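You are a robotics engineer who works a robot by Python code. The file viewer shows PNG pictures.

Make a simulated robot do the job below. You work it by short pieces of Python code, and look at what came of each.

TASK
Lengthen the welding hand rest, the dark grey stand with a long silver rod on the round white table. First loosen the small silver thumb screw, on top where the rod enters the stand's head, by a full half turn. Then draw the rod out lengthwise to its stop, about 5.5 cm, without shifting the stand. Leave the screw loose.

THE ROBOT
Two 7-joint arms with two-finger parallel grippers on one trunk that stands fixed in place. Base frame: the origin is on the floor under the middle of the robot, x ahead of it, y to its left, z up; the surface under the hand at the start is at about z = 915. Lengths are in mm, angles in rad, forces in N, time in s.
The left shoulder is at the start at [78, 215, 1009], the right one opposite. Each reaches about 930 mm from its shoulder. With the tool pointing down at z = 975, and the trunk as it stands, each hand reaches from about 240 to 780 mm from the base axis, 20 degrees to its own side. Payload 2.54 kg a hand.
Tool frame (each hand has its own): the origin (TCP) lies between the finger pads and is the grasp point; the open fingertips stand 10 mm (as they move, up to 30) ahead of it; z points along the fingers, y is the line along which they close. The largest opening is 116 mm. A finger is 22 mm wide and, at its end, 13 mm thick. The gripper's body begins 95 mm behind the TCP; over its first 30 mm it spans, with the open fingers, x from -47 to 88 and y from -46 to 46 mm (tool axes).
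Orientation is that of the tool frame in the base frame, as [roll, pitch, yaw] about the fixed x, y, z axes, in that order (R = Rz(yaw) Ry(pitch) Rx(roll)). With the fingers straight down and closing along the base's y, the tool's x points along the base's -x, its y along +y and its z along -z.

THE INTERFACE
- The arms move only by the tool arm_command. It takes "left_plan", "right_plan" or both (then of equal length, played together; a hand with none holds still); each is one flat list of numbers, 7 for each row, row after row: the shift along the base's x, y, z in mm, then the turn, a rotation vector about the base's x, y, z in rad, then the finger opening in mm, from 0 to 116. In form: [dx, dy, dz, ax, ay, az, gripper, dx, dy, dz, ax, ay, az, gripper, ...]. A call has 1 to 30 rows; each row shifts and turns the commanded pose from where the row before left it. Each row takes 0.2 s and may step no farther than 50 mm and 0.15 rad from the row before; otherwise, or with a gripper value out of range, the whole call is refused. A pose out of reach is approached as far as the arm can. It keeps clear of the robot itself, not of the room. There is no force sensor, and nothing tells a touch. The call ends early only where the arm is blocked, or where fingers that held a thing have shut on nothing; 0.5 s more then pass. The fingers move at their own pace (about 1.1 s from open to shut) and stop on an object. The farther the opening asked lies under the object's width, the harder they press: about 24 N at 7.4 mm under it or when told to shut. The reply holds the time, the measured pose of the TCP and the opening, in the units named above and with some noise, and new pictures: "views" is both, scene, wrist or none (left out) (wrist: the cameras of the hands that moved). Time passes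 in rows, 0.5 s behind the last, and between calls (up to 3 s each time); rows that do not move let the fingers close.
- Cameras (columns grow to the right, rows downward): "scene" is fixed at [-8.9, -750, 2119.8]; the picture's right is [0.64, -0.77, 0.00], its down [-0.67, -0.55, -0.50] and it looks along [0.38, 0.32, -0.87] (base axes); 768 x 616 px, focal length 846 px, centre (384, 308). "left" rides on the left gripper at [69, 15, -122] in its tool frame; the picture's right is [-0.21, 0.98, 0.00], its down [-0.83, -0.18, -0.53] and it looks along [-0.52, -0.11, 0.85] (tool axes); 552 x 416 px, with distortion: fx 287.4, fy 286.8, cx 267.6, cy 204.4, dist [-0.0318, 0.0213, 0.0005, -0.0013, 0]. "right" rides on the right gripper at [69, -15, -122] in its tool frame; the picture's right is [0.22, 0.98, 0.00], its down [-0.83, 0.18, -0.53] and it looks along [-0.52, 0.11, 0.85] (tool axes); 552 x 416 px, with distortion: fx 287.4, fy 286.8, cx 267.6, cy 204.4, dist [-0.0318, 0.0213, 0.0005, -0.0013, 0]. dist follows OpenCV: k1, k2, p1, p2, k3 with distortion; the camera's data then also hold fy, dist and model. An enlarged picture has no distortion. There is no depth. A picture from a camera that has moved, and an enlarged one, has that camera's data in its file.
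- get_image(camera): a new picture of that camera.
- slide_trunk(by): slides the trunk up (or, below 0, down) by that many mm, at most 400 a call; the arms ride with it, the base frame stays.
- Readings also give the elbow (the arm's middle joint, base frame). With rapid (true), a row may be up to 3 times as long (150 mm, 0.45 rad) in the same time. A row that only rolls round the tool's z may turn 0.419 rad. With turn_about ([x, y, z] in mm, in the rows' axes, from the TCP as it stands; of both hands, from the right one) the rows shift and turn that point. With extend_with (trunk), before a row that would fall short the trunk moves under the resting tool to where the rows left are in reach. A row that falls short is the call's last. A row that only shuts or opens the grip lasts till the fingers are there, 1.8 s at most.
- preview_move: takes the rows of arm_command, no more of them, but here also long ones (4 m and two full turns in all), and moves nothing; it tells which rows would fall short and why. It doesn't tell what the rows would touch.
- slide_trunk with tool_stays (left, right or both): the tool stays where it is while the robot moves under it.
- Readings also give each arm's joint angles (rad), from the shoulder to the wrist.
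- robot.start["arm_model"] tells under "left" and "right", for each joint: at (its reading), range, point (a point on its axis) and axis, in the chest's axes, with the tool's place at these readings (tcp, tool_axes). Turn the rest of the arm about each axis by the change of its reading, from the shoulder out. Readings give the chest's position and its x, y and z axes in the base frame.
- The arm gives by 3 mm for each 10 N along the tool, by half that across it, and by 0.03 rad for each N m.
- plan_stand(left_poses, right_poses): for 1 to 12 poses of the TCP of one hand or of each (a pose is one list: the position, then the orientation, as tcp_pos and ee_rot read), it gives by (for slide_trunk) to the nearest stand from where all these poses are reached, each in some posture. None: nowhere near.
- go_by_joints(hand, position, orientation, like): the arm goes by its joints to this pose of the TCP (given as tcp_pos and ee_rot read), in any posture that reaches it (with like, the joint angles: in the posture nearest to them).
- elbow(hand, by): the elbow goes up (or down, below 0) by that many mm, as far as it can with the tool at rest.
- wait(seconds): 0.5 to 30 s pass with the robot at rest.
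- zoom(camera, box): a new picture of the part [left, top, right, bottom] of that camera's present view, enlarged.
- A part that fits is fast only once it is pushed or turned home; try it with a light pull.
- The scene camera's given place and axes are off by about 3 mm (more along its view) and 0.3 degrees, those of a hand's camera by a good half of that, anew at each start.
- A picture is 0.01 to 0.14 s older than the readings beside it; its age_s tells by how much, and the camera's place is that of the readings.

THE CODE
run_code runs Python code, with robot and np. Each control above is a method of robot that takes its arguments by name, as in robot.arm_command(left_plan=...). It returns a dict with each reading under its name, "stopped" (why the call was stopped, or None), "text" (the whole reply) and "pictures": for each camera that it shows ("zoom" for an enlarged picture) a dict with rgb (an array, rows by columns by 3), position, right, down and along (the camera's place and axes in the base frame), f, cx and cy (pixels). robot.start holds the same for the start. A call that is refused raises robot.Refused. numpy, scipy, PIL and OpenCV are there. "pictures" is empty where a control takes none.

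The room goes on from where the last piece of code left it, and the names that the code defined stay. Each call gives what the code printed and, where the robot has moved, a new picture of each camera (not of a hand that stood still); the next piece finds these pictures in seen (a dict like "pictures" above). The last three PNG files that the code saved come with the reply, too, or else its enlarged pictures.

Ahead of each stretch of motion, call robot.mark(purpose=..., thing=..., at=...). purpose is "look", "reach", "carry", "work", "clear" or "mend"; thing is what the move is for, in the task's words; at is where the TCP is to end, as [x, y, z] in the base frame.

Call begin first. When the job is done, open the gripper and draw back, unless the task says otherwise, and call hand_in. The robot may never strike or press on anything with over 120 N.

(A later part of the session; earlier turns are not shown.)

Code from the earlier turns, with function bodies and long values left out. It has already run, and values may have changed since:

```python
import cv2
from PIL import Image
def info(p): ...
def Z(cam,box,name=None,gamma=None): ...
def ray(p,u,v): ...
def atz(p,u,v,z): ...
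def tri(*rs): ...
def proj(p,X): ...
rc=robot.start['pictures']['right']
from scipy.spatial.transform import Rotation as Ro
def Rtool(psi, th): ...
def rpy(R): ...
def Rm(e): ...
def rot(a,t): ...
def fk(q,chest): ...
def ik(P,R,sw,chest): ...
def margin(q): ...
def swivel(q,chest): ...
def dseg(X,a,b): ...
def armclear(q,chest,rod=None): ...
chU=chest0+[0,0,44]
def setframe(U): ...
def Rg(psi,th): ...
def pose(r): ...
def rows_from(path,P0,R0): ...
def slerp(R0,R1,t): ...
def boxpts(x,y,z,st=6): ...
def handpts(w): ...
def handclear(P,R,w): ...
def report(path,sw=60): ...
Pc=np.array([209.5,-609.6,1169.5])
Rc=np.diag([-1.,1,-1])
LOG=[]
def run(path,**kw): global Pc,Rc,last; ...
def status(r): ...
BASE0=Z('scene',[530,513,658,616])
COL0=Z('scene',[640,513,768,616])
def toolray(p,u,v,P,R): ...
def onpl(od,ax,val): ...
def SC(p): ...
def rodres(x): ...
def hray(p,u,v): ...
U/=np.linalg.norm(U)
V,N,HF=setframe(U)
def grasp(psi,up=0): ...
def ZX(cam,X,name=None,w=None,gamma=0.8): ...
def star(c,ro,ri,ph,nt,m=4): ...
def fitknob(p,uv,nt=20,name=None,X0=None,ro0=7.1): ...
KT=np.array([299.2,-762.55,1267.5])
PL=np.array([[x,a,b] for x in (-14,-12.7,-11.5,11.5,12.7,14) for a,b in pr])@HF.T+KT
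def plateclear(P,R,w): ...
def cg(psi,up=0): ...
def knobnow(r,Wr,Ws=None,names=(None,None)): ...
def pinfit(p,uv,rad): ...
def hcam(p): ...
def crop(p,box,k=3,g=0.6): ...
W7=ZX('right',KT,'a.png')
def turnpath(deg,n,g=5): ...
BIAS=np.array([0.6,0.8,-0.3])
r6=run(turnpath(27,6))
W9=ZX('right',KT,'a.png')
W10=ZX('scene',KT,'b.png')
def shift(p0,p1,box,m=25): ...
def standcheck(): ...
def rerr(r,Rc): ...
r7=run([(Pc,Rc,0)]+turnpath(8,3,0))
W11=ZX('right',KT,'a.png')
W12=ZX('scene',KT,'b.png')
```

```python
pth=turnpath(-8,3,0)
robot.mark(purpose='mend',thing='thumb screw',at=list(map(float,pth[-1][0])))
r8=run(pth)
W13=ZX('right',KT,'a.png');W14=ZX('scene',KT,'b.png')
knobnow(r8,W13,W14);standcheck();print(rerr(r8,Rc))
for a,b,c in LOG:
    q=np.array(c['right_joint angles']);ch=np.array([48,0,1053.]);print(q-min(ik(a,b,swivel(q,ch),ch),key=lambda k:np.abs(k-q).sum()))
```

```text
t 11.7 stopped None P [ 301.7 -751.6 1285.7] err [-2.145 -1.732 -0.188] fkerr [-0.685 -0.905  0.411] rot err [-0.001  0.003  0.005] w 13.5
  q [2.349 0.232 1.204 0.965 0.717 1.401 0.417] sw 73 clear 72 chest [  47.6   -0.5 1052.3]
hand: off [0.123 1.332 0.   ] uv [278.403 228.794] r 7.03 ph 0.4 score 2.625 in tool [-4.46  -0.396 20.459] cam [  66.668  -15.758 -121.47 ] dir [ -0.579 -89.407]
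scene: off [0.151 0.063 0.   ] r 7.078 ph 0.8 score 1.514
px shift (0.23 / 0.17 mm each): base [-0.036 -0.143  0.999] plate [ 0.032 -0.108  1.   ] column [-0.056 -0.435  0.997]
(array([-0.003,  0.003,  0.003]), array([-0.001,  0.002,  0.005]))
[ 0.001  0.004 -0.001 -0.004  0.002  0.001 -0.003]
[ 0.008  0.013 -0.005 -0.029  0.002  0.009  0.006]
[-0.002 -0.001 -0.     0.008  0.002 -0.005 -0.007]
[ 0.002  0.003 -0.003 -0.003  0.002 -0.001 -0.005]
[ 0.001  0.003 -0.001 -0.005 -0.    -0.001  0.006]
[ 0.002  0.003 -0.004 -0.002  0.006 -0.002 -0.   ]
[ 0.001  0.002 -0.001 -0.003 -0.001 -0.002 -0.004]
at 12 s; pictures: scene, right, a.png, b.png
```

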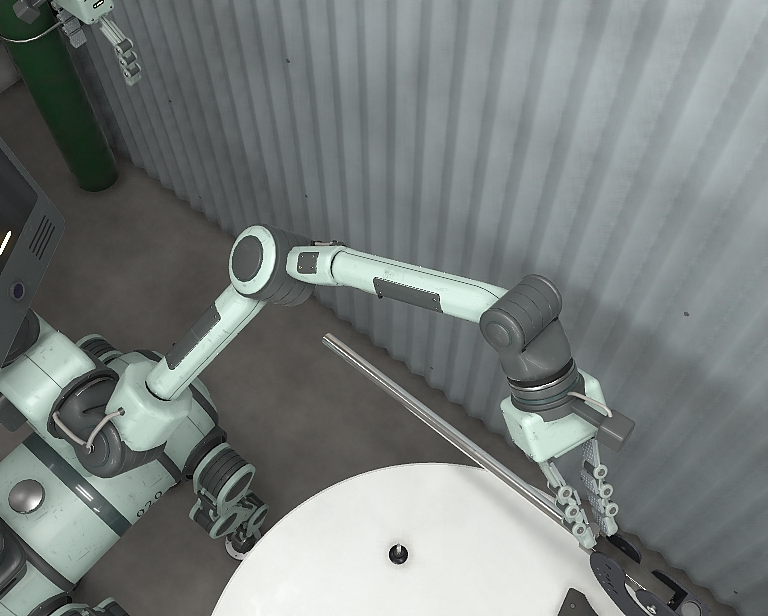

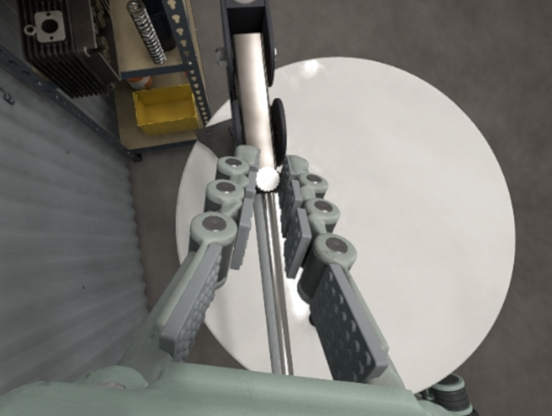

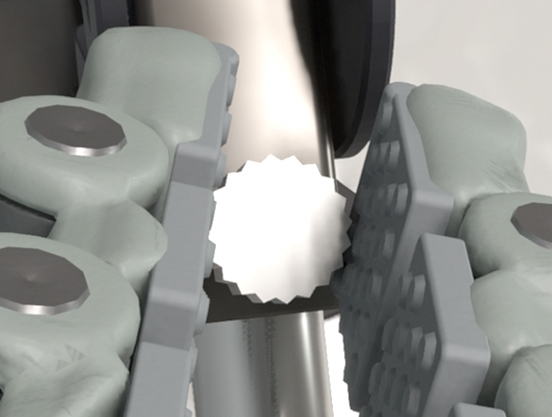

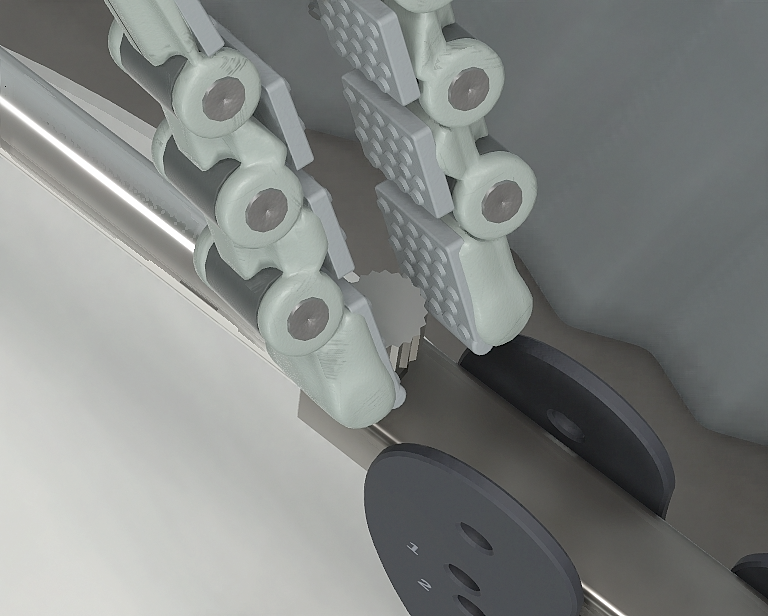

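```python
TB=boxpts((-9.5,9.5),(-40,9),(-27,-26.3),1.5)@HF.T+KT
def fclear(P,R,w,pts):
    X=(pts-P)@R;X[:,1]=abs(X[:,1]);lo=np.array([-11,w/2,-60]);hi=np.array([11,w/2+13,30.3])
    d=np.maximum(lo-X,X-hi);return float(np.min(np.where(d.max(1)>0,np.linalg.norm(np.maximum(d,0),axis=1),d.max(1))))
def gr(psi,th,dep,xt):
    # axis leaves the tip edge at tool x=xt, dep below the knob top
    t=np.radians(th);G_=np.array([xt+dep*np.sin(t),0,30.3-dep*np.cos(t)]);R=Rg(psi,th);return KT-R@G_,R
for th,dep,xt in [(30,9,-6.5),(30,16,-6.5),(30,16,-3),(30,16,0),(30,19,-3),(20,14,0),(20,18,0),(20,18,2),(20,14,3),(30,13,2),(25,13,3)]:
    print(th,dep,xt,'tube %.1f'%fclear(*gr(90,th,dep,xt),14,TB),['%d:%.1f'%(ps,fclear(*gr(ps,th,dep,xt),14,PL)) for ps in (46,55,65,73,90,110,120,130,140)])
for p in (W7,W9,W11,W13):
    f=fitknob(p,proj(p,KT)[0]);print(onpl(ray(hcam(p),*f['uv']),2,21.5))
Wa=ZX('right',KT,'a.png',w=230);Wb=ZX('scene',KT+60*N,'b.png',w=180)
Image.fromarray(crop(W13,(170,40,480,400),3,0.6)).save('c.png')
```

```text
30 9 -6.5 tube 15.1 ['46:3.8', '55:4.9', '65:6.1', '73:7.2', '90:9.9', '110:6.7', '120:5.4', '130:4.3', '140:2.9']
30 16 -6.5 tube 8.1 ['46:-0.6', '55:-0.5', '65:0.2', '73:1.3', '90:4.3', '110:0.8', '120:-0.1', '130:-0.5', '140:-0.9']
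30 16 -3 tube 6.3 ['46:-0.6', '55:-0.5', '65:0.5', '73:1.8', '90:5.5', '110:1.2', '120:-0.1', '130:-0.5', '140:-0.9']
30 16 0 tube 4.8 ['46:-0.6', '55:-0.5', '65:0.6', '73:2.8', '90:6.8', '110:2.0', '120:-0.0', '130:-0.5', '140:-0.9']
30 19 -3 tube 3.3 ['46:-1.7', '55:-1.5', '65:-1.3', '73:0.1', '90:3.8', '110:-0.7', '120:-1.6', '130:-1.5', '140:-2.1']
20 14 0 tube 8.6 ['46:-0.2', '55:-0.3', '65:0.4', '73:2.3', '90:6.3', '110:1.4', '120:-0.0', '130:-0.2', '140:-0.3']
20 18 0 tube 4.7 ['46:-1.6', '55:-1.7', '65:-1.0', '73:0.2', '90:4.1', '110:-0.4', '120:-1.7', '130:-1.5', '140:-1.8']
20 18 2 tube 4.7 ['46:-1.6', '55:-1.7', '65:-0.5', '73:1.3', '90:5.4', '110:0.5', '120:-1.0', '130:-1.5', '140:-1.8']
20 14 3 tube 8.5 ['46:-0.2', '55:0.1', '65:1.9', '73:4.1', '90:8.0', '110:3.3', '120:0.8', '130:-0.2', '140:-0.3']
30 13 2 tube 7.2 ['46:0.7', '55:1.8', '65:3.3', '73:5.4', '90:9.3', '110:4.5', '120:2.4', '130:1.1', '140:0.3']
25 13 3 tube 8.3 ['46:0.4', '55:1.2', '65:2.9', '73:5.2', '90:9.2', '110:4.4', '120:1.8', '130:0.6', '140:0.2']
[-2.842  0.671 21.5  ]
[-3.238  0.714 21.5  ]
[-3.308  0.708 21.5  ]
[-2.655  0.667 21.5  ]
at 12 s; pictures: a.png, b.png, c.png
```

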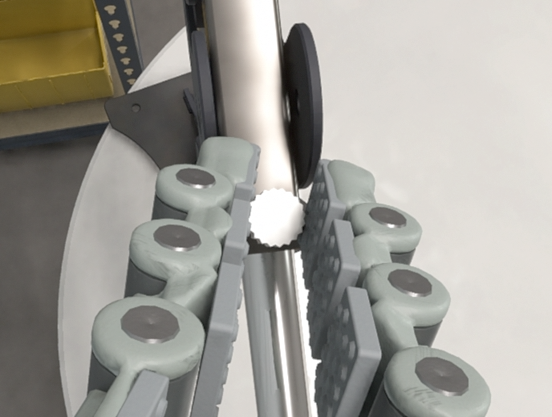

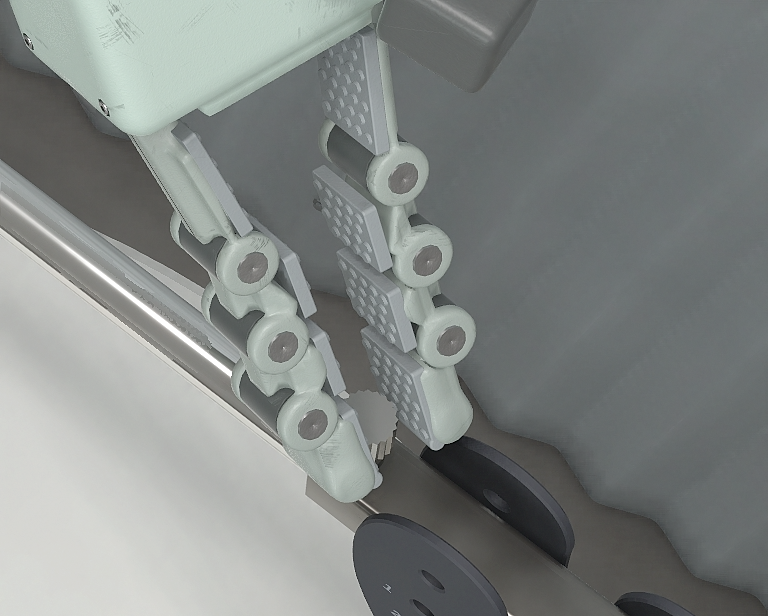

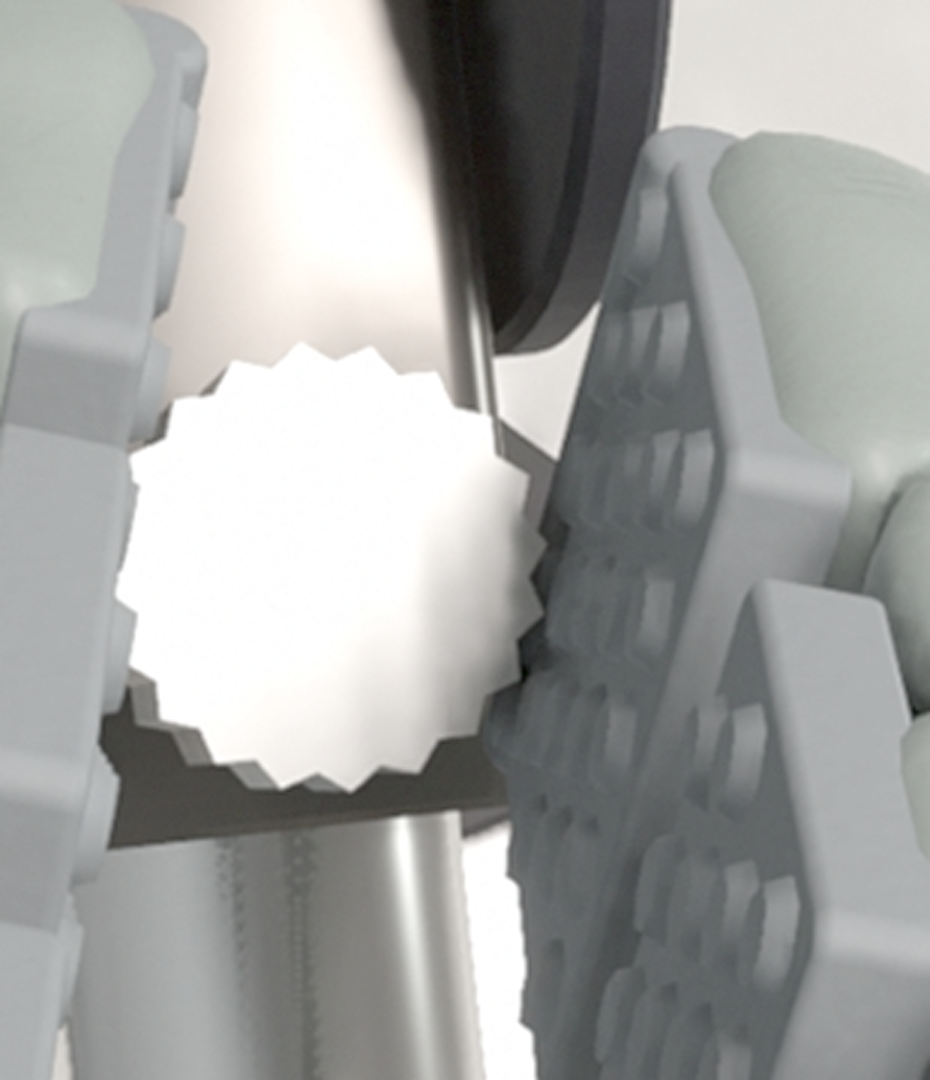

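```python
Pg,Rg_=gr(76,25,17,1)
print([fclear(Pg,Rg_,w,PL) for w in (14,20)],fclear(Pg,Rg_,14,TB))
BIAS=np.array([0.7,1.0,-0.3])
robot.mark(purpose='mend',thing='thumb screw',at=list(map(float,Pg)))
pth=[(Pc,Rc,20)]+[(Pc+(Pg+BIAS-Pc)*t+N*2*np.sin(np.pi*t),slerp(Rc,Rg_,t),20) for t in (0.25,0.6,0.85,1)]
print([round(fclear(a-BIAS,b,20,PL),1) for a,b,c in pth])
r9=run(pth)
W15=ZX('right',KT,'a.png');W16=ZX('scene',KT,'b.png')
knobnow(r9,W15,W16);standcheck()
print('wanted',Rg_.T@(KT-Pg))
```

```text
[2.734023806336458, 2.734023806336458] 4.231428981353993
[6.9, 6.4, 4.8, 3.3, 2.7]
t 13.6 stopped None P [ 303.9 -747.  1272.8] err [-0.51  -0.062 -1.811] fkerr [-0.123 -0.425  0.175] rot err [0.003 0.003 0.005] w 20.6
  q [2.388 0.253 1.236 0.944 0.728 1.456 0.367] sw 69 clear 78 chest [  47.6   -0.3 1052.3]
hand: off [ 1.597  0.195 -0.   ] uv [258.387 218.987] r 7.095 ph 0.5 score 3.412 in tool [ 9.693 -1.665 13.46 ] cam [  70.037  -16.805 -122.336] dir [  12.327 -133.48 ]
scene: off [0.131 0.082 0.   ] r 7.087 ph 0.8 score 1.841
px shift (0.23 / 0.17 mm each): base [-0.026 -0.138  0.999] plate [-0.008 -0.055  1.   ] column [-0.079 -0.385  0.998]
wanted [ 8.185 -0.    14.893]
at 14 s; pictures: scene, right, a.png, b.png
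```

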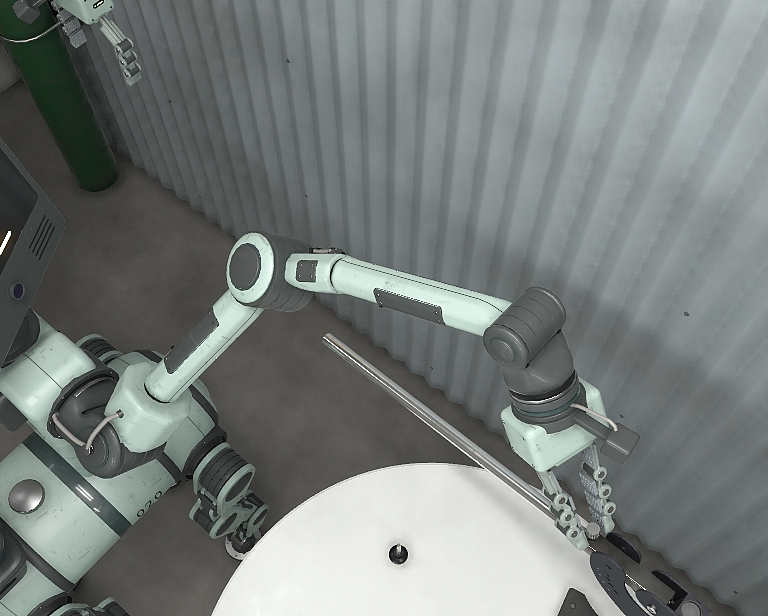

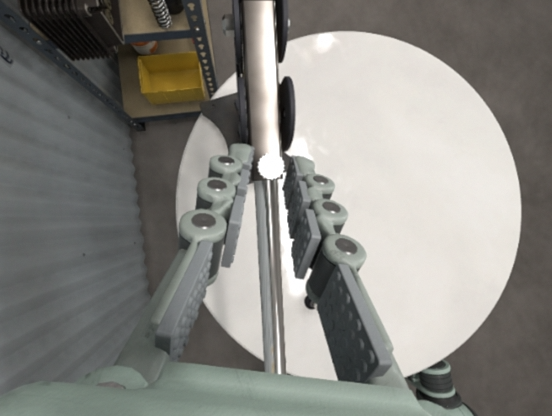

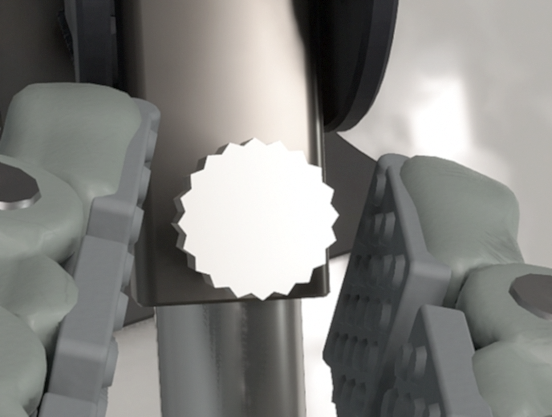

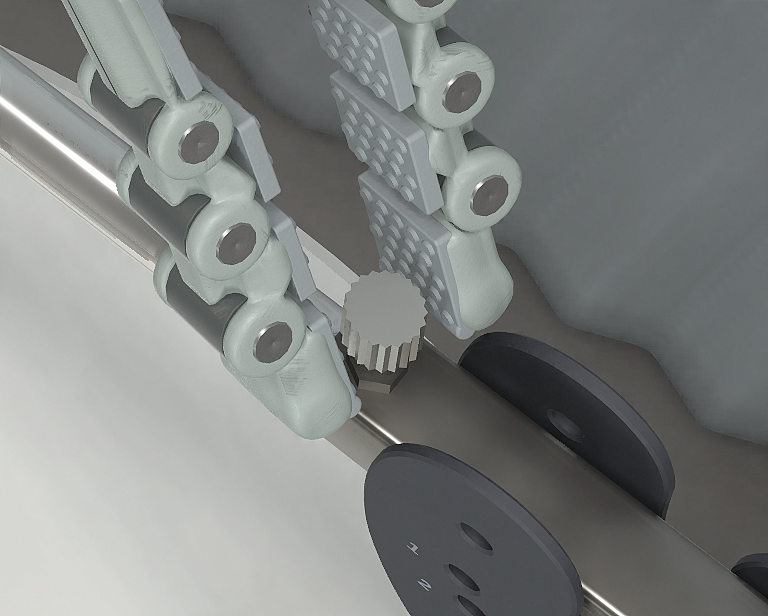

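```python
k=onpl(ray(hcam(W15),258.4,219),2,13.3);print(k)
P1=Pc+Rc@np.array([0,k[1]-0.68,0])
robot.mark(purpose='work',thing='thumb screw',at=list(map(float,P1)))
r10=run([(P1,Rc,20),(P1,Rc,0),(P1,Rc,0)])
W17=ZX('right',KT,'c.png');W18=ZX('scene',KT)
knobnow(r10,W17,W18)
r11=run(turnpath(10,4,0))
W19=ZX('right',KT,'a.png');W20=ZX('scene',KT,'b.png')
knobnow(r11,W19,W20);standcheck();print(rerr(r11,Rc))
```

```text
[ 8.957  0.079 13.3  ]
t 14.6 stopped None P [ 304.  -748.6 1273.7] err [-0.98  -1.473 -0.938] fkerr [-0.385 -1.368 -0.489] rot err [0.003 0.003 0.003] w 14.0
  q [2.388 0.257 1.237 0.939 0.728 1.457 0.368] sw 69 clear 77 chest [  47.7   -0.2 1052.3]
hand: off [ 1.152 -0.487  0.   ] uv [263.925 210.805] r 7.083 ph 0.5 score 3.468 in tool [ 8.665 -0.795 13.64 ] cam [  69.142  -16.296 -121.767] dir [  15.55  -131.201]
scene: off [0.226 0.101 0.   ] r 7.107 ph 0.9 score 1.859
t 15.8 stopped None P [ 302.1 -748.  1273.8] err [-0.581 -1.529 -0.75 ] fkerr [-0.434 -1.171 -0.283] rot err [-0.003 -0.    -0.   ] w 13.1
  q [2.426 0.215 1.272 1.025 0.742 1.382 0.173] sw 64 clear 94 chest [  47.7   -0.6 1052.3]
hand: off [0.454 0.877 0.   ] uv [274.727 222.726] r 7.11 ph 0.7 score 3.355 in tool [ 7.53   0.394 13.379] cam [  68.798  -15.222 -122.002] dir [  14.897 -127.753]
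scene: off [0.277 0.112 0.   ] r 7.075 ph 0.3 score 1.81
px shift (0.23 / 0.17 mm each): base [ 0.095 -0.569  0.999] plate [-0.195 -0.77   0.999] column [-0.211 -0.775  0.999]
(array([-0.003, -0.003,  0.   ]), array([-0.003, -0.   , -0.   ]))
at 16 s; pictures: scene, right, c.png, a.png, b.png
```

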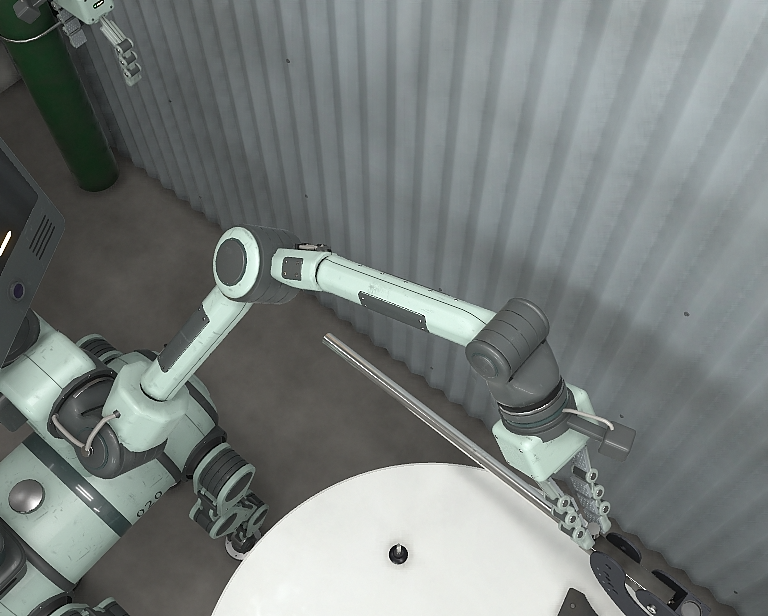

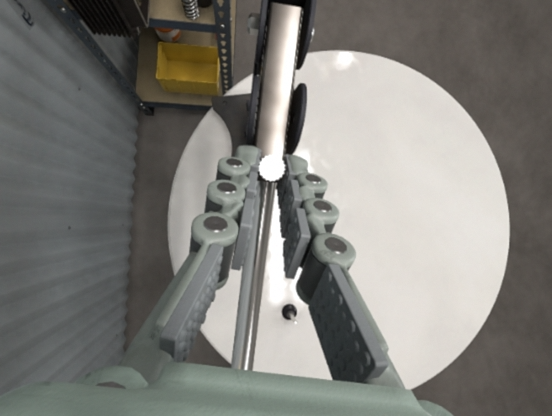

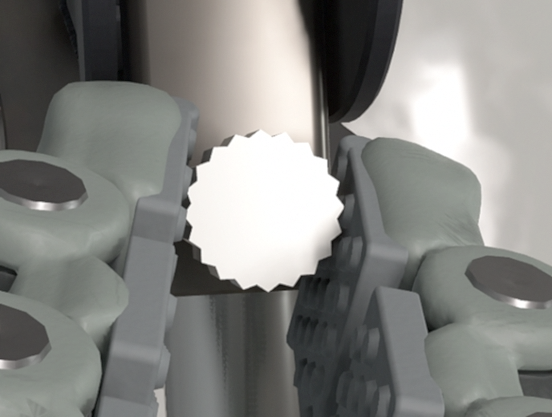

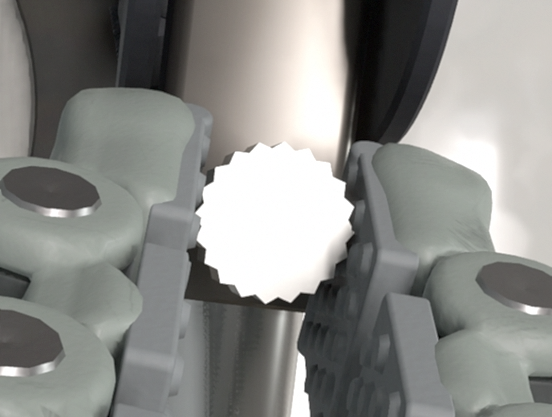

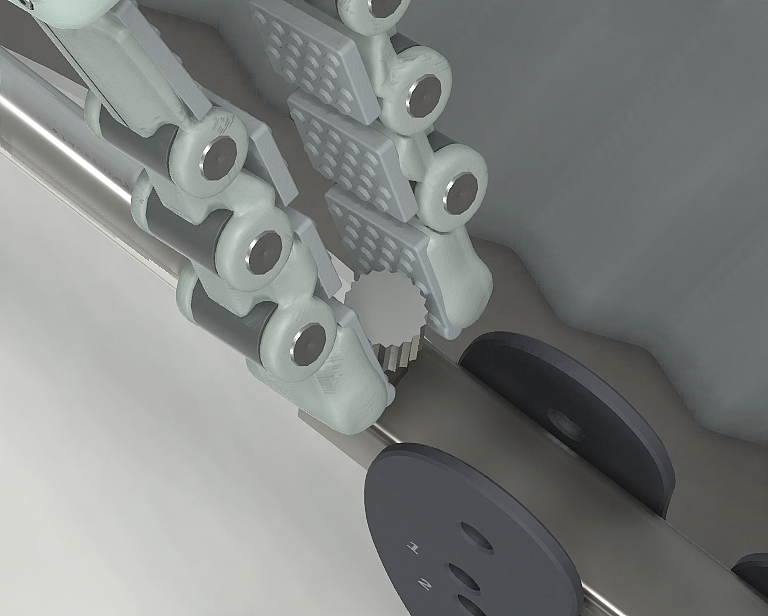

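```python
def turnrows(degs,g=0):
    out=[];tot=0
    for dd in degs:
        tot+=dd;Q=rot(N,np.radians(tot));out.append((KT+BIAS+Q@(Pc-KT-BIAS),Q@Rc,g))
    return out
BIAS=np.array([0.6,1.2,0.3])
r12=run(turnrows([5.6,8.4]))
W21=ZX('right',KT,'a.png');W22=ZX('scene',KT,'b.png')
knobnow(r12,W21,W22);standcheck();print(rerr(r12,Rc))
```

```text
t 16.7 stopped None P [ 298.3 -747.5 1272.9] err [-1.062 -1.3   -1.649] fkerr [-0.47  -1.761 -0.441] rot err [0.002 0.    0.002] w 13.5
  q [ 2.501  0.194  1.326  1.08   0.749  1.33  -0.093] sw 57 clear 116 chest [  47.7   -0.6 1052.2]
hand: off [0.764 0.262 0.   ] uv [267.86  213.903] r 7.074 ph 0.9 score 3.442 in tool [ 9.041 -0.473 13.085] cam [  70.378  -16.184 -121.479] dir [  14.451 -125.848]
scene: off [0.248 0.12  0.   ] r 7.075 ph 1.0 score 1.824
px shift (0.23 / 0.17 mm each): base [ 0.112 -0.56   0.998] plate [-0.21  -0.745  0.999] column [-0.192 -0.732  0.999]
(array([0.004, 0.   , 0.001]), array([0.002, 0.   , 0.002]))
at 17 s; pictures: scene, right, a.png, b.png
```

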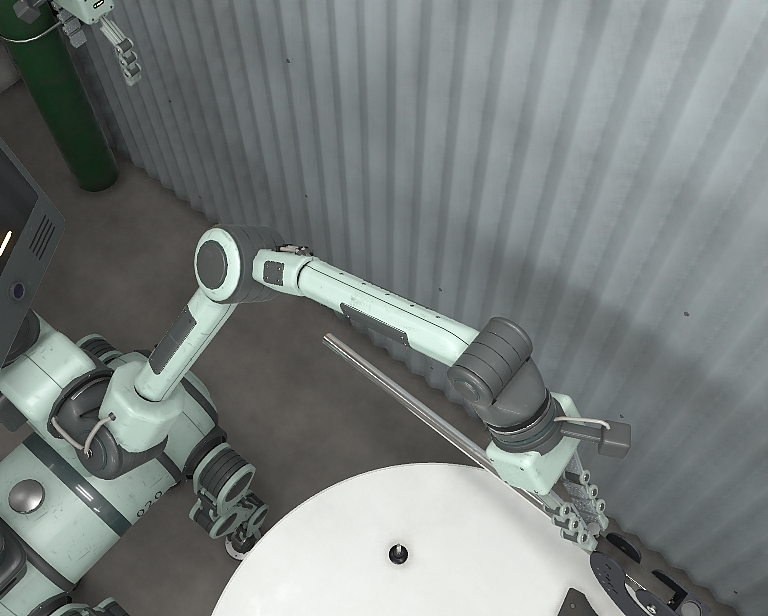

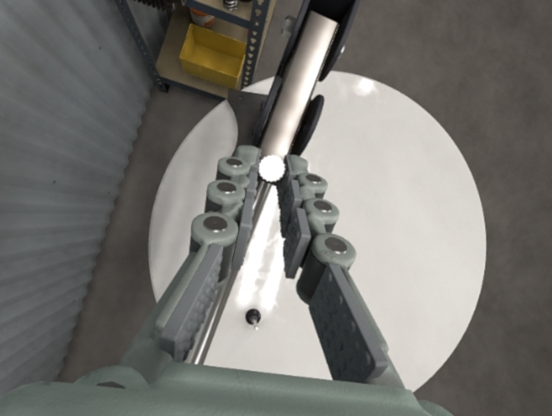

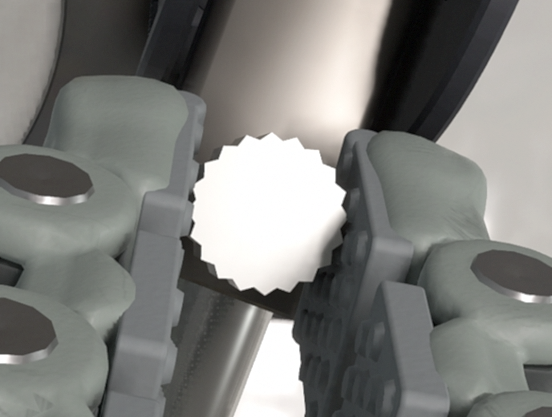

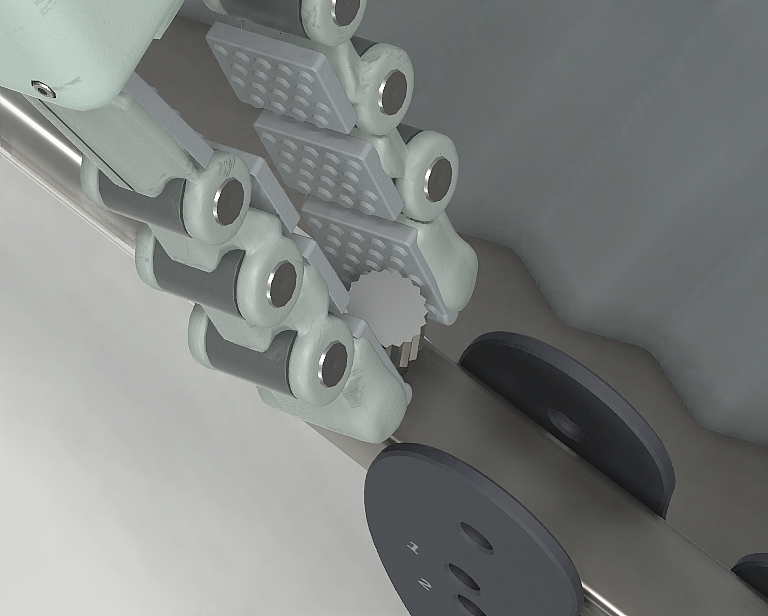

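```python
pth=turnpath(-10,3,0)
robot.mark(purpose='mend',thing='thumb screw',at=list(map(float,pth[-1][0])))
r13=run(pth)
W23=ZX('right',KT,'a.png');W24=ZX('scene',KT,'b.png')
knobnow(r13,W23,W24);standcheck();print(rerr(r13,Rc))
```

```text
t 17.6 stopped None P [ 302.2 -748.3 1275.2] err [ 0.459 -1.988  0.666] fkerr [-0.327 -1.751 -0.429] rot err [0.006 0.002 0.007] w 13.2
  q [2.445 0.213 1.283 1.035 0.749 1.374 0.091] sw 63 clear 99 chest [  47.7   -0.7 1052.3]
hand: off [ 0.111 -0.054 -0.   ] uv [279.763 212.963] r 7.078 ph 0.7 score 3.366 in tool [ 7.378  1.815 14.649] cam [  68.675  -13.969 -120.009] dir [  14.279 -123.023]
scene: off [0.259 0.097 0.   ] r 7.068 ph 0.8 score 1.844
px shift (0.23 / 0.17 mm each): base [ 0.088 -0.573  0.999] plate [-0.191 -0.775  0.999] column [-0.2   -0.785  0.999]
(array([0.005, 0.001, 0.006]), array([0.006, 0.001, 0.007]))
at 18 s; pictures: scene, right, a.png, b.png
```

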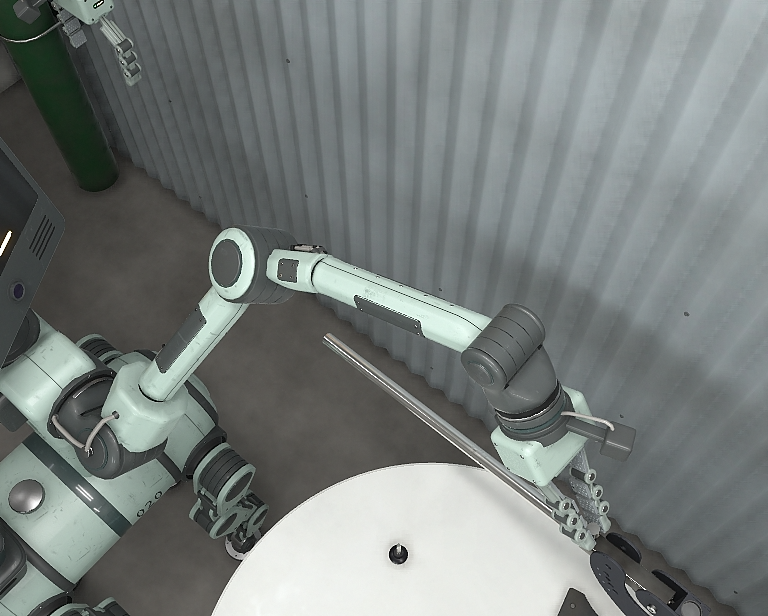

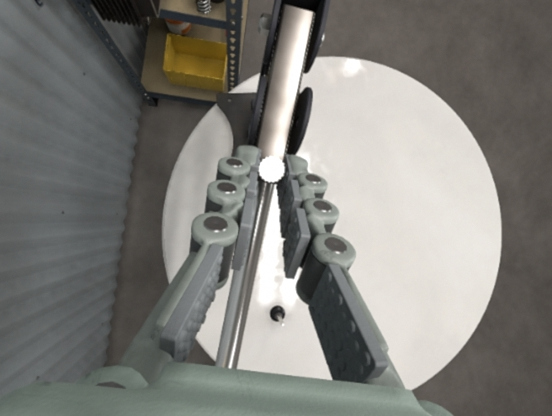

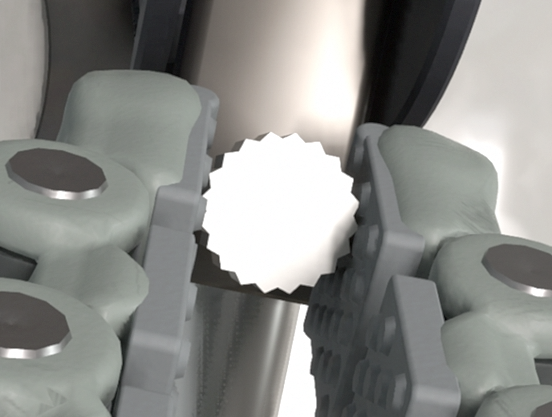

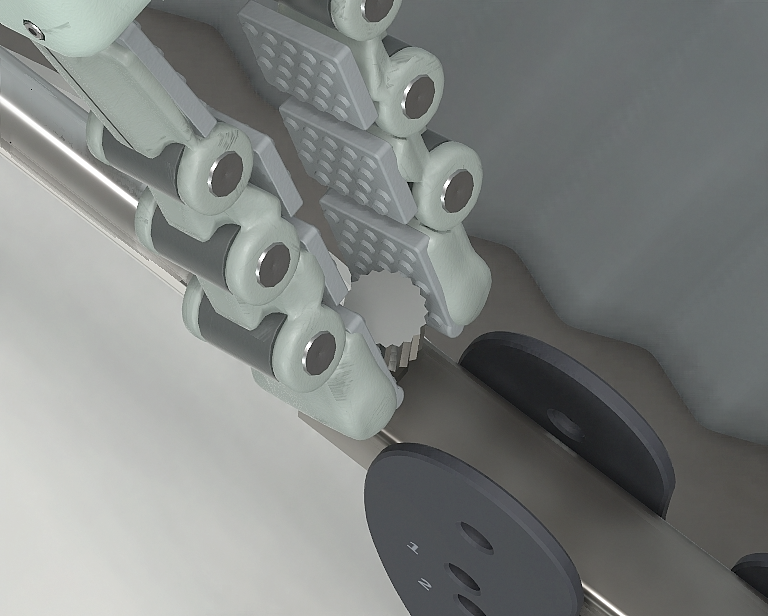

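```python
p=hcam(rc)
for uv in [(95,157),(57,186),(427,222),(462,260),(508,315)]: print(onpl(ray(p,*uv),0,14))
Wc=Z('right',[150,130,400,318],'a.png',0.8)
Wd=Z('right',[60,180,440,416],'b.png',0.8)
We=ZX('scene',KT+50*N+30*U,'c.png',w=170)
print(info(Wc))
```

```text
[ 14.    -69.29  -21.206]
[ 14.    -69.404 -44.017]
[ 14.     66.883 -22.662]
[ 14.     69.12  -45.467]
[ 14.     69.401 -68.485]
{'position': array([ 317.4, -736.1, 1412.8]), 'right': array([-0.987, -0.102,  0.127]), 'down': array([-0.108,  0.993, -0.043]), 'along': array([-0.122, -0.056, -0.991]), 'f': 629.3, 'cx': 258.8, 'cy': 165.0, 'age_s': 0.052}
at 18 s; pictures: a.png, b.png, c.png
```

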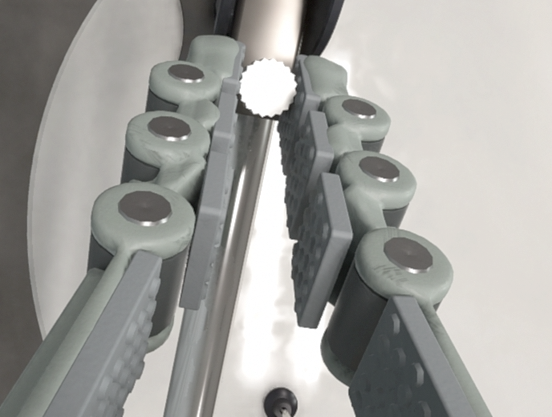

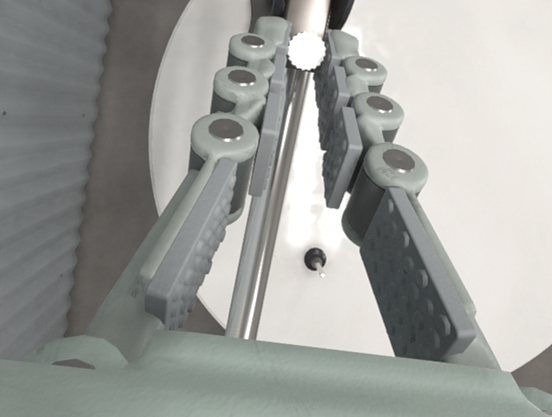

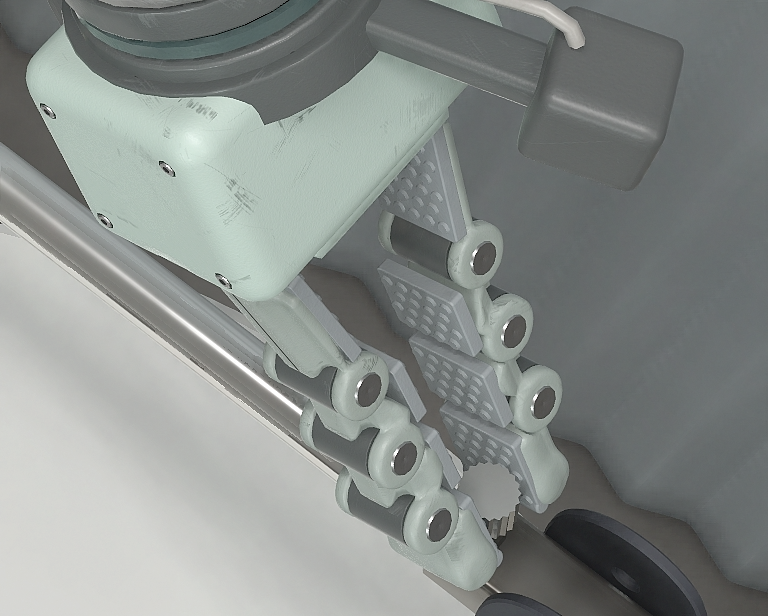

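```python
Z('scene',[20,0,148,103],'a.png',0.7);Z('left',[330,120,552,416],'b.png',0.7);Z('left',[0,170,250,416],'c.png',0.7)
```

```text
at 18 s; pictures: a.png, b.png, c.png
```

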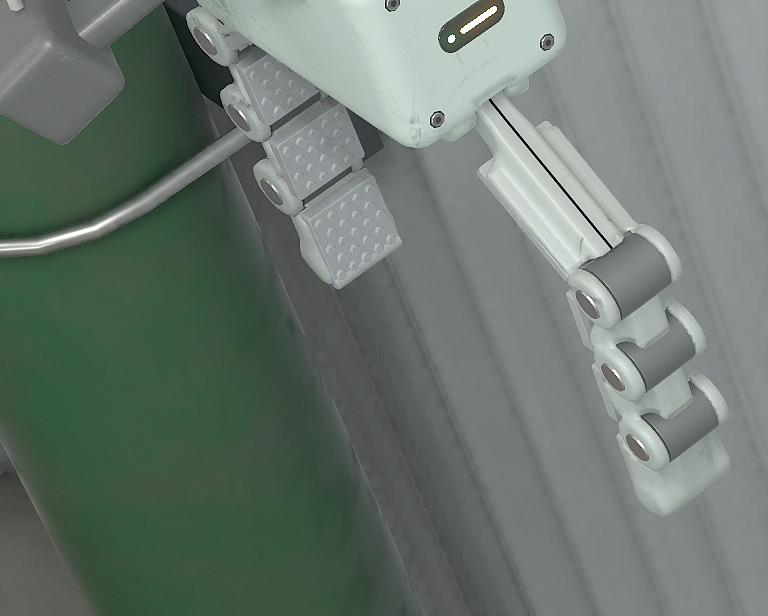

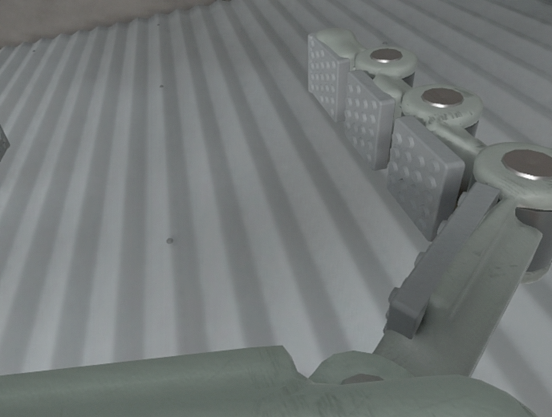

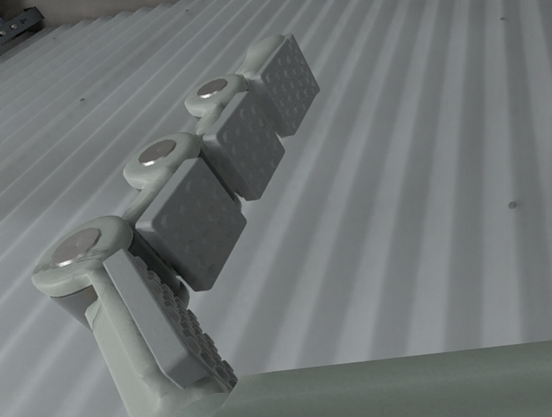

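```python
def snap(): return Z('scene',[529,478,657,581]),Z('right',[225,133,317,202])
Q0=snap();Image.fromarray(Q0[0]['rgb']).save('a.png')
r14=run([(Pc+N*1.5,Rc,0),(Pc+N*3,Rc,0)])
Q1=snap()
def cmp(Q0,Q1):
    print('scene pin L',shift(Q0[0],Q1[0],(280,310,345,385)),'pin R',shift(Q0[0],Q1[0],(420,150,485,225)),'plate',shift(Q0[0],Q1[0],(400,500,540,590)))
    f0=fitknob(Q0[1],proj(Q0[1],KT)[0]);f1=fitknob(Q1[1],proj(Q1[1],KT)[0])
    px=lambda f,p:np.linalg.norm(np.diff(proj(p,[f['c']-f['r']*V,f['c']+f['r']*V]),axis=0))
    print('knob in hand',f0['uv'],f1['uv'],px(f0,Q0[1]),px(f1,Q1[1]),f1['ph'])
cmp(Q0,Q1);standcheck()
X=Pc+Rc@np.array([14,19,0]);print('expected for free 3 mm',np.diff(proj(SC(Q0[0]),[X-3*N,X]),axis=0),np.diff(proj(Q1[1],[KT+3*N,KT]),axis=0))
Image.fromarray(Q1[0]['rgb']).save('b.png');Image.fromarray(Q1[1]['rgb']).save('c.png')
```

```text
t 18.2 stopped None P [ 302.2 -748.4 1275.2] err [ 0.414 -2.64  -2.283] fkerr [-0.844 -2.132 -3.135] rot err [0.007 0.001 0.003] w 13.2
  q [2.447 0.215 1.281 1.03  0.749 1.379 0.094] sw 63 clear 98 chest [  48.5   -0.5 1051.5]
scene pin L [0.046 0.029 1.   ] pin R [0.32  0.93  0.996] plate [0.011 0.011 0.999]
knob in hand [279.78 218.78] [279.052 219.23 ] 163.8909606421144 163.89182316604106 0.8
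px shift (0.23 / 0.17 mm each): base [ 0.082 -0.592  0.999] plate [-0.18  -0.78   0.999] column [-0.169 -0.739  0.999]
expected for free 3 mm [[ 0.943 -7.105]] [[-3.764 -0.613]]
at 18 s; pictures: scene, a.png, b.png, c.png
```

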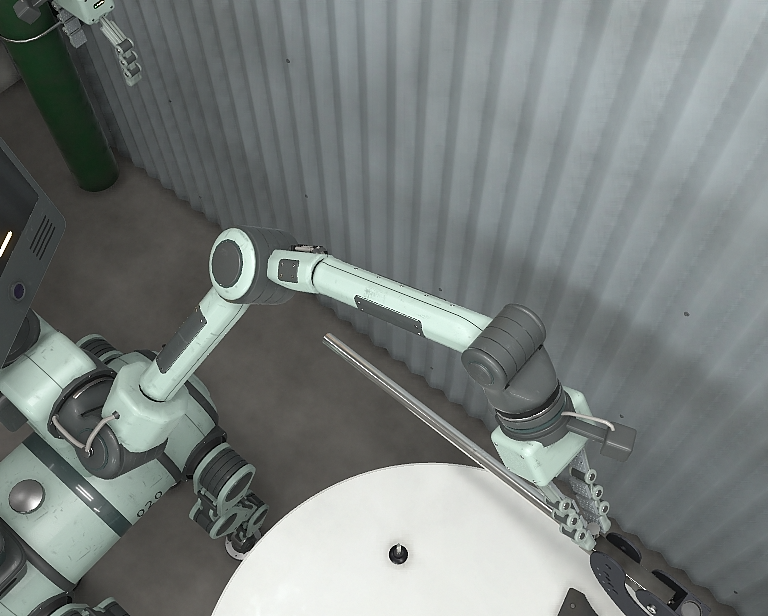

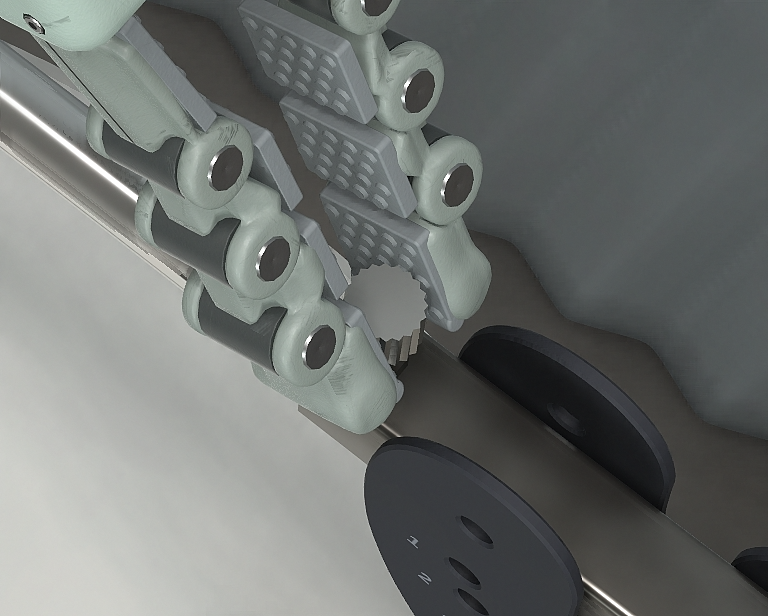

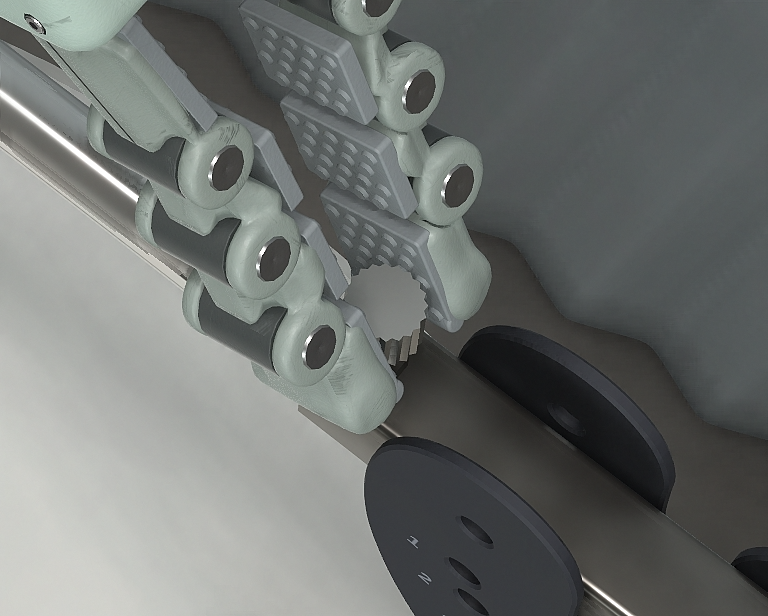

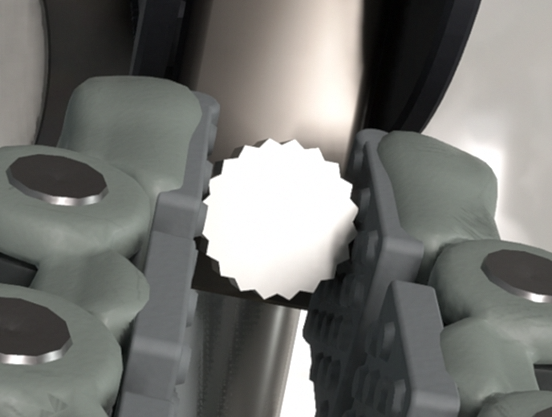

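```python
for i in range(3):
    r15=run([(Pc+N*1.2,Rc,0)],views='none')
    Q2=snap();cmp(Q0,Q2)
    sp=shift(Q0[0],Q2[0],(400,500,540,590));sl=shift(Q0[0],Q2[0],(280,310,345,385))
    if np.hypot(*sp[:2])>0.6 or np.hypot(*sl[:2])>1.2: break
standcheck()
Image.fromarray(Q2[0]['rgb']).save('b.png');Image.fromarray(Q2[1]['rgb']).save('c.png')
```

```text
t 18.7 stopped None P [ 302.2 -748.5 1275.3] err [ 0.397 -2.961 -3.362] fkerr [-0.773 -1.817 -3.666] rot err [ 0.011 -0.     0.004] w 13.2
  q [2.449 0.215 1.281 1.028 0.749 1.382 0.094] sw 63 clear 98 chest [  48.9   -1.  1051.5]
scene pin L [0.887 0.233 0.997] pin R [1.225 1.24  0.997] plate [ 0.208 -0.072  0.996]
knob in hand [279.78 218.78] [278.977 219.677] 163.8909606421144 163.8803421232779 0.8
t 19.2 stopped None P [ 302.2 -748.  1273.6] err [ 0.379 -2.681 -6.241] fkerr [-1.083 -1.83  -3.303] rot err [0.013 0.001 0.001] w 13.2
  q [2.449 0.218 1.279 1.021 0.747 1.389 0.099] sw 63 clear 99 chest [  48.8   -1.1 1052.5]
scene pin L [ 2.716 -2.41   0.996] pin R [ 3.433 -1.019  0.993] plate [ 1.234 -2.282  0.989]
knob in hand [279.78 218.78] [278.934 219.748] 163.8909606421144 164.05360716101066 0.6
px shift (0.23 / 0.17 mm each): base [ 0.893 -1.991  0.999] plate [ 0.728 -2.69   0.999] column [ 0.432 -2.023  0.998]
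at 19 s; pictures: scene, b.png, c.png
```

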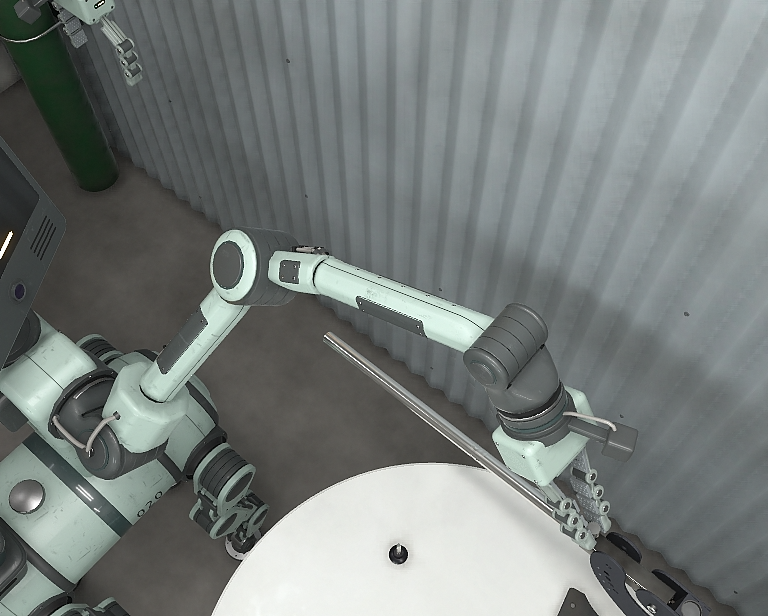

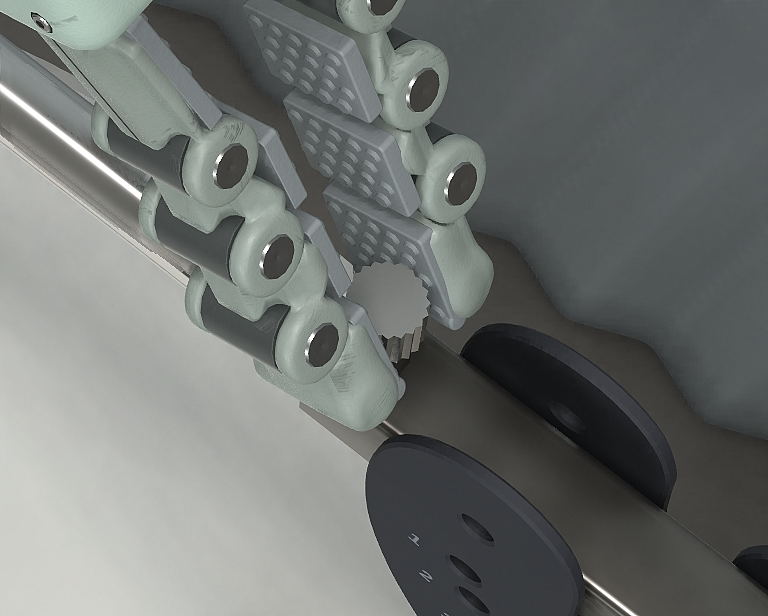

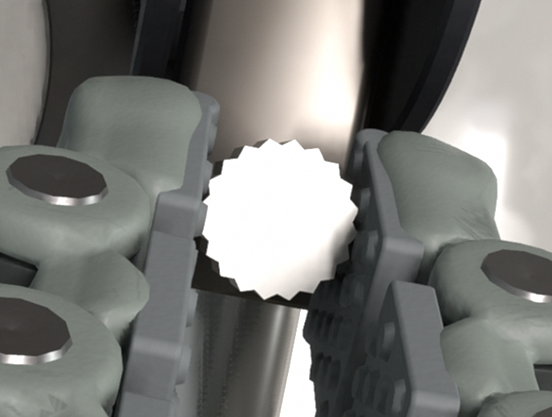

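```python
F0=Z('right',[150,130,400,318])
Pb=Pc-5.4*N;Cn=KT+BIAS-5.5*N
pth=[(Pc-2.7*N,Rc,0),(Pb,Rc,0)]
for gdeg in (2,5,8,10):
    Q=rot(U,-np.radians(gdeg));pth.append((Cn+Q@(Pb-Cn),Q@Rc,0))
Pe,Re=pth[-1][:2]
for dd in (1,3,5.5,8):
    Q=rot(N,np.radians(dd));pth.append((Cn+Q@(Pe-Cn),Q@Re,0))
off=np.array([-0.4,-1.7,-0.5])
print([(round(fclear(a+off,b,15.7,PL),1),round(fclear(a+off,b,15.7,TB),1)) for a,b,c in pth])
print(robot.preview_move(right_plan=rows_from(pth,Pc,Rc))['text'])
robot.mark(purpose='work',thing='thumb screw',at=list(map(float,pth[-1][0])))
r16=run(pth)
W25=ZX('right',KT,'a.png');W26=ZX('scene',KT,'b.png')
knobnow(r16,W25,W26);standcheck();print(rerr(r16,Rc))
F1=Z('right',[150,130,400,318],'c.png',0.8)
def pins(F0,F1):
    print('pin shifts',[shift(F0,F1,(u-28,v-17,u+28,v+17),m=14)[0].round(2) for u,v in [(185,72),(168,127),(145,206),(358,108),(378,167),(404,255)]])
pins(F0,F1)
```

```text
[(6.5, 6.2), (5.0, 3.6), (4.8, 3.3), (4.4, 2.7), (4.1, 2.2), (3.8, 1.8), (3.6, 1.7), (3.1, 1.6), (2.5, 1.6), (1.8, 1.6)]
every row is in reach
t 21.4 stopped None P [ 297.3 -746.9 1275.4] err [ 0.058 -0.544  0.893] fkerr [-0.314 -1.278 -0.449] rot err [-0.001  0.004 -0.004] w 14.7
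  q [ 2.574  0.173  1.356  1.157  0.82   1.276 -0.073] sw 50 clear 118 chest [  47.7    0.3 1052.1]
hand: off [ 0.565  0.741 -0.   ] uv [268.672 219.221] r 7.074 ph 1.0 score 3.345 in tool [ 7.538 -0.1   15.434] cam [  68.409  -14.381 -120.35 ] dir [   7.831 -129.791]
scene: off [0.782 0.308 0.   ] r 7.073 ph 0.9 score 2.402
px shift (0.23 / 0.17 mm each): base [ 0.809 -2.3    0.998] plate [ 0.192 -3.305  0.999] column [-0.725 -2.899  0.998]
(array([-0.003,  0.003, -0.003]), array([-0.002,  0.004, -0.004]))
pin shifts [np.float64(-3.68), np.float64(-4.85), np.float64(-5.92), np.float64(5.26), np.float64(3.21), np.float64(3.78)]
at 21 s; pictures: scene, right, a.png, b.png, c.png
```

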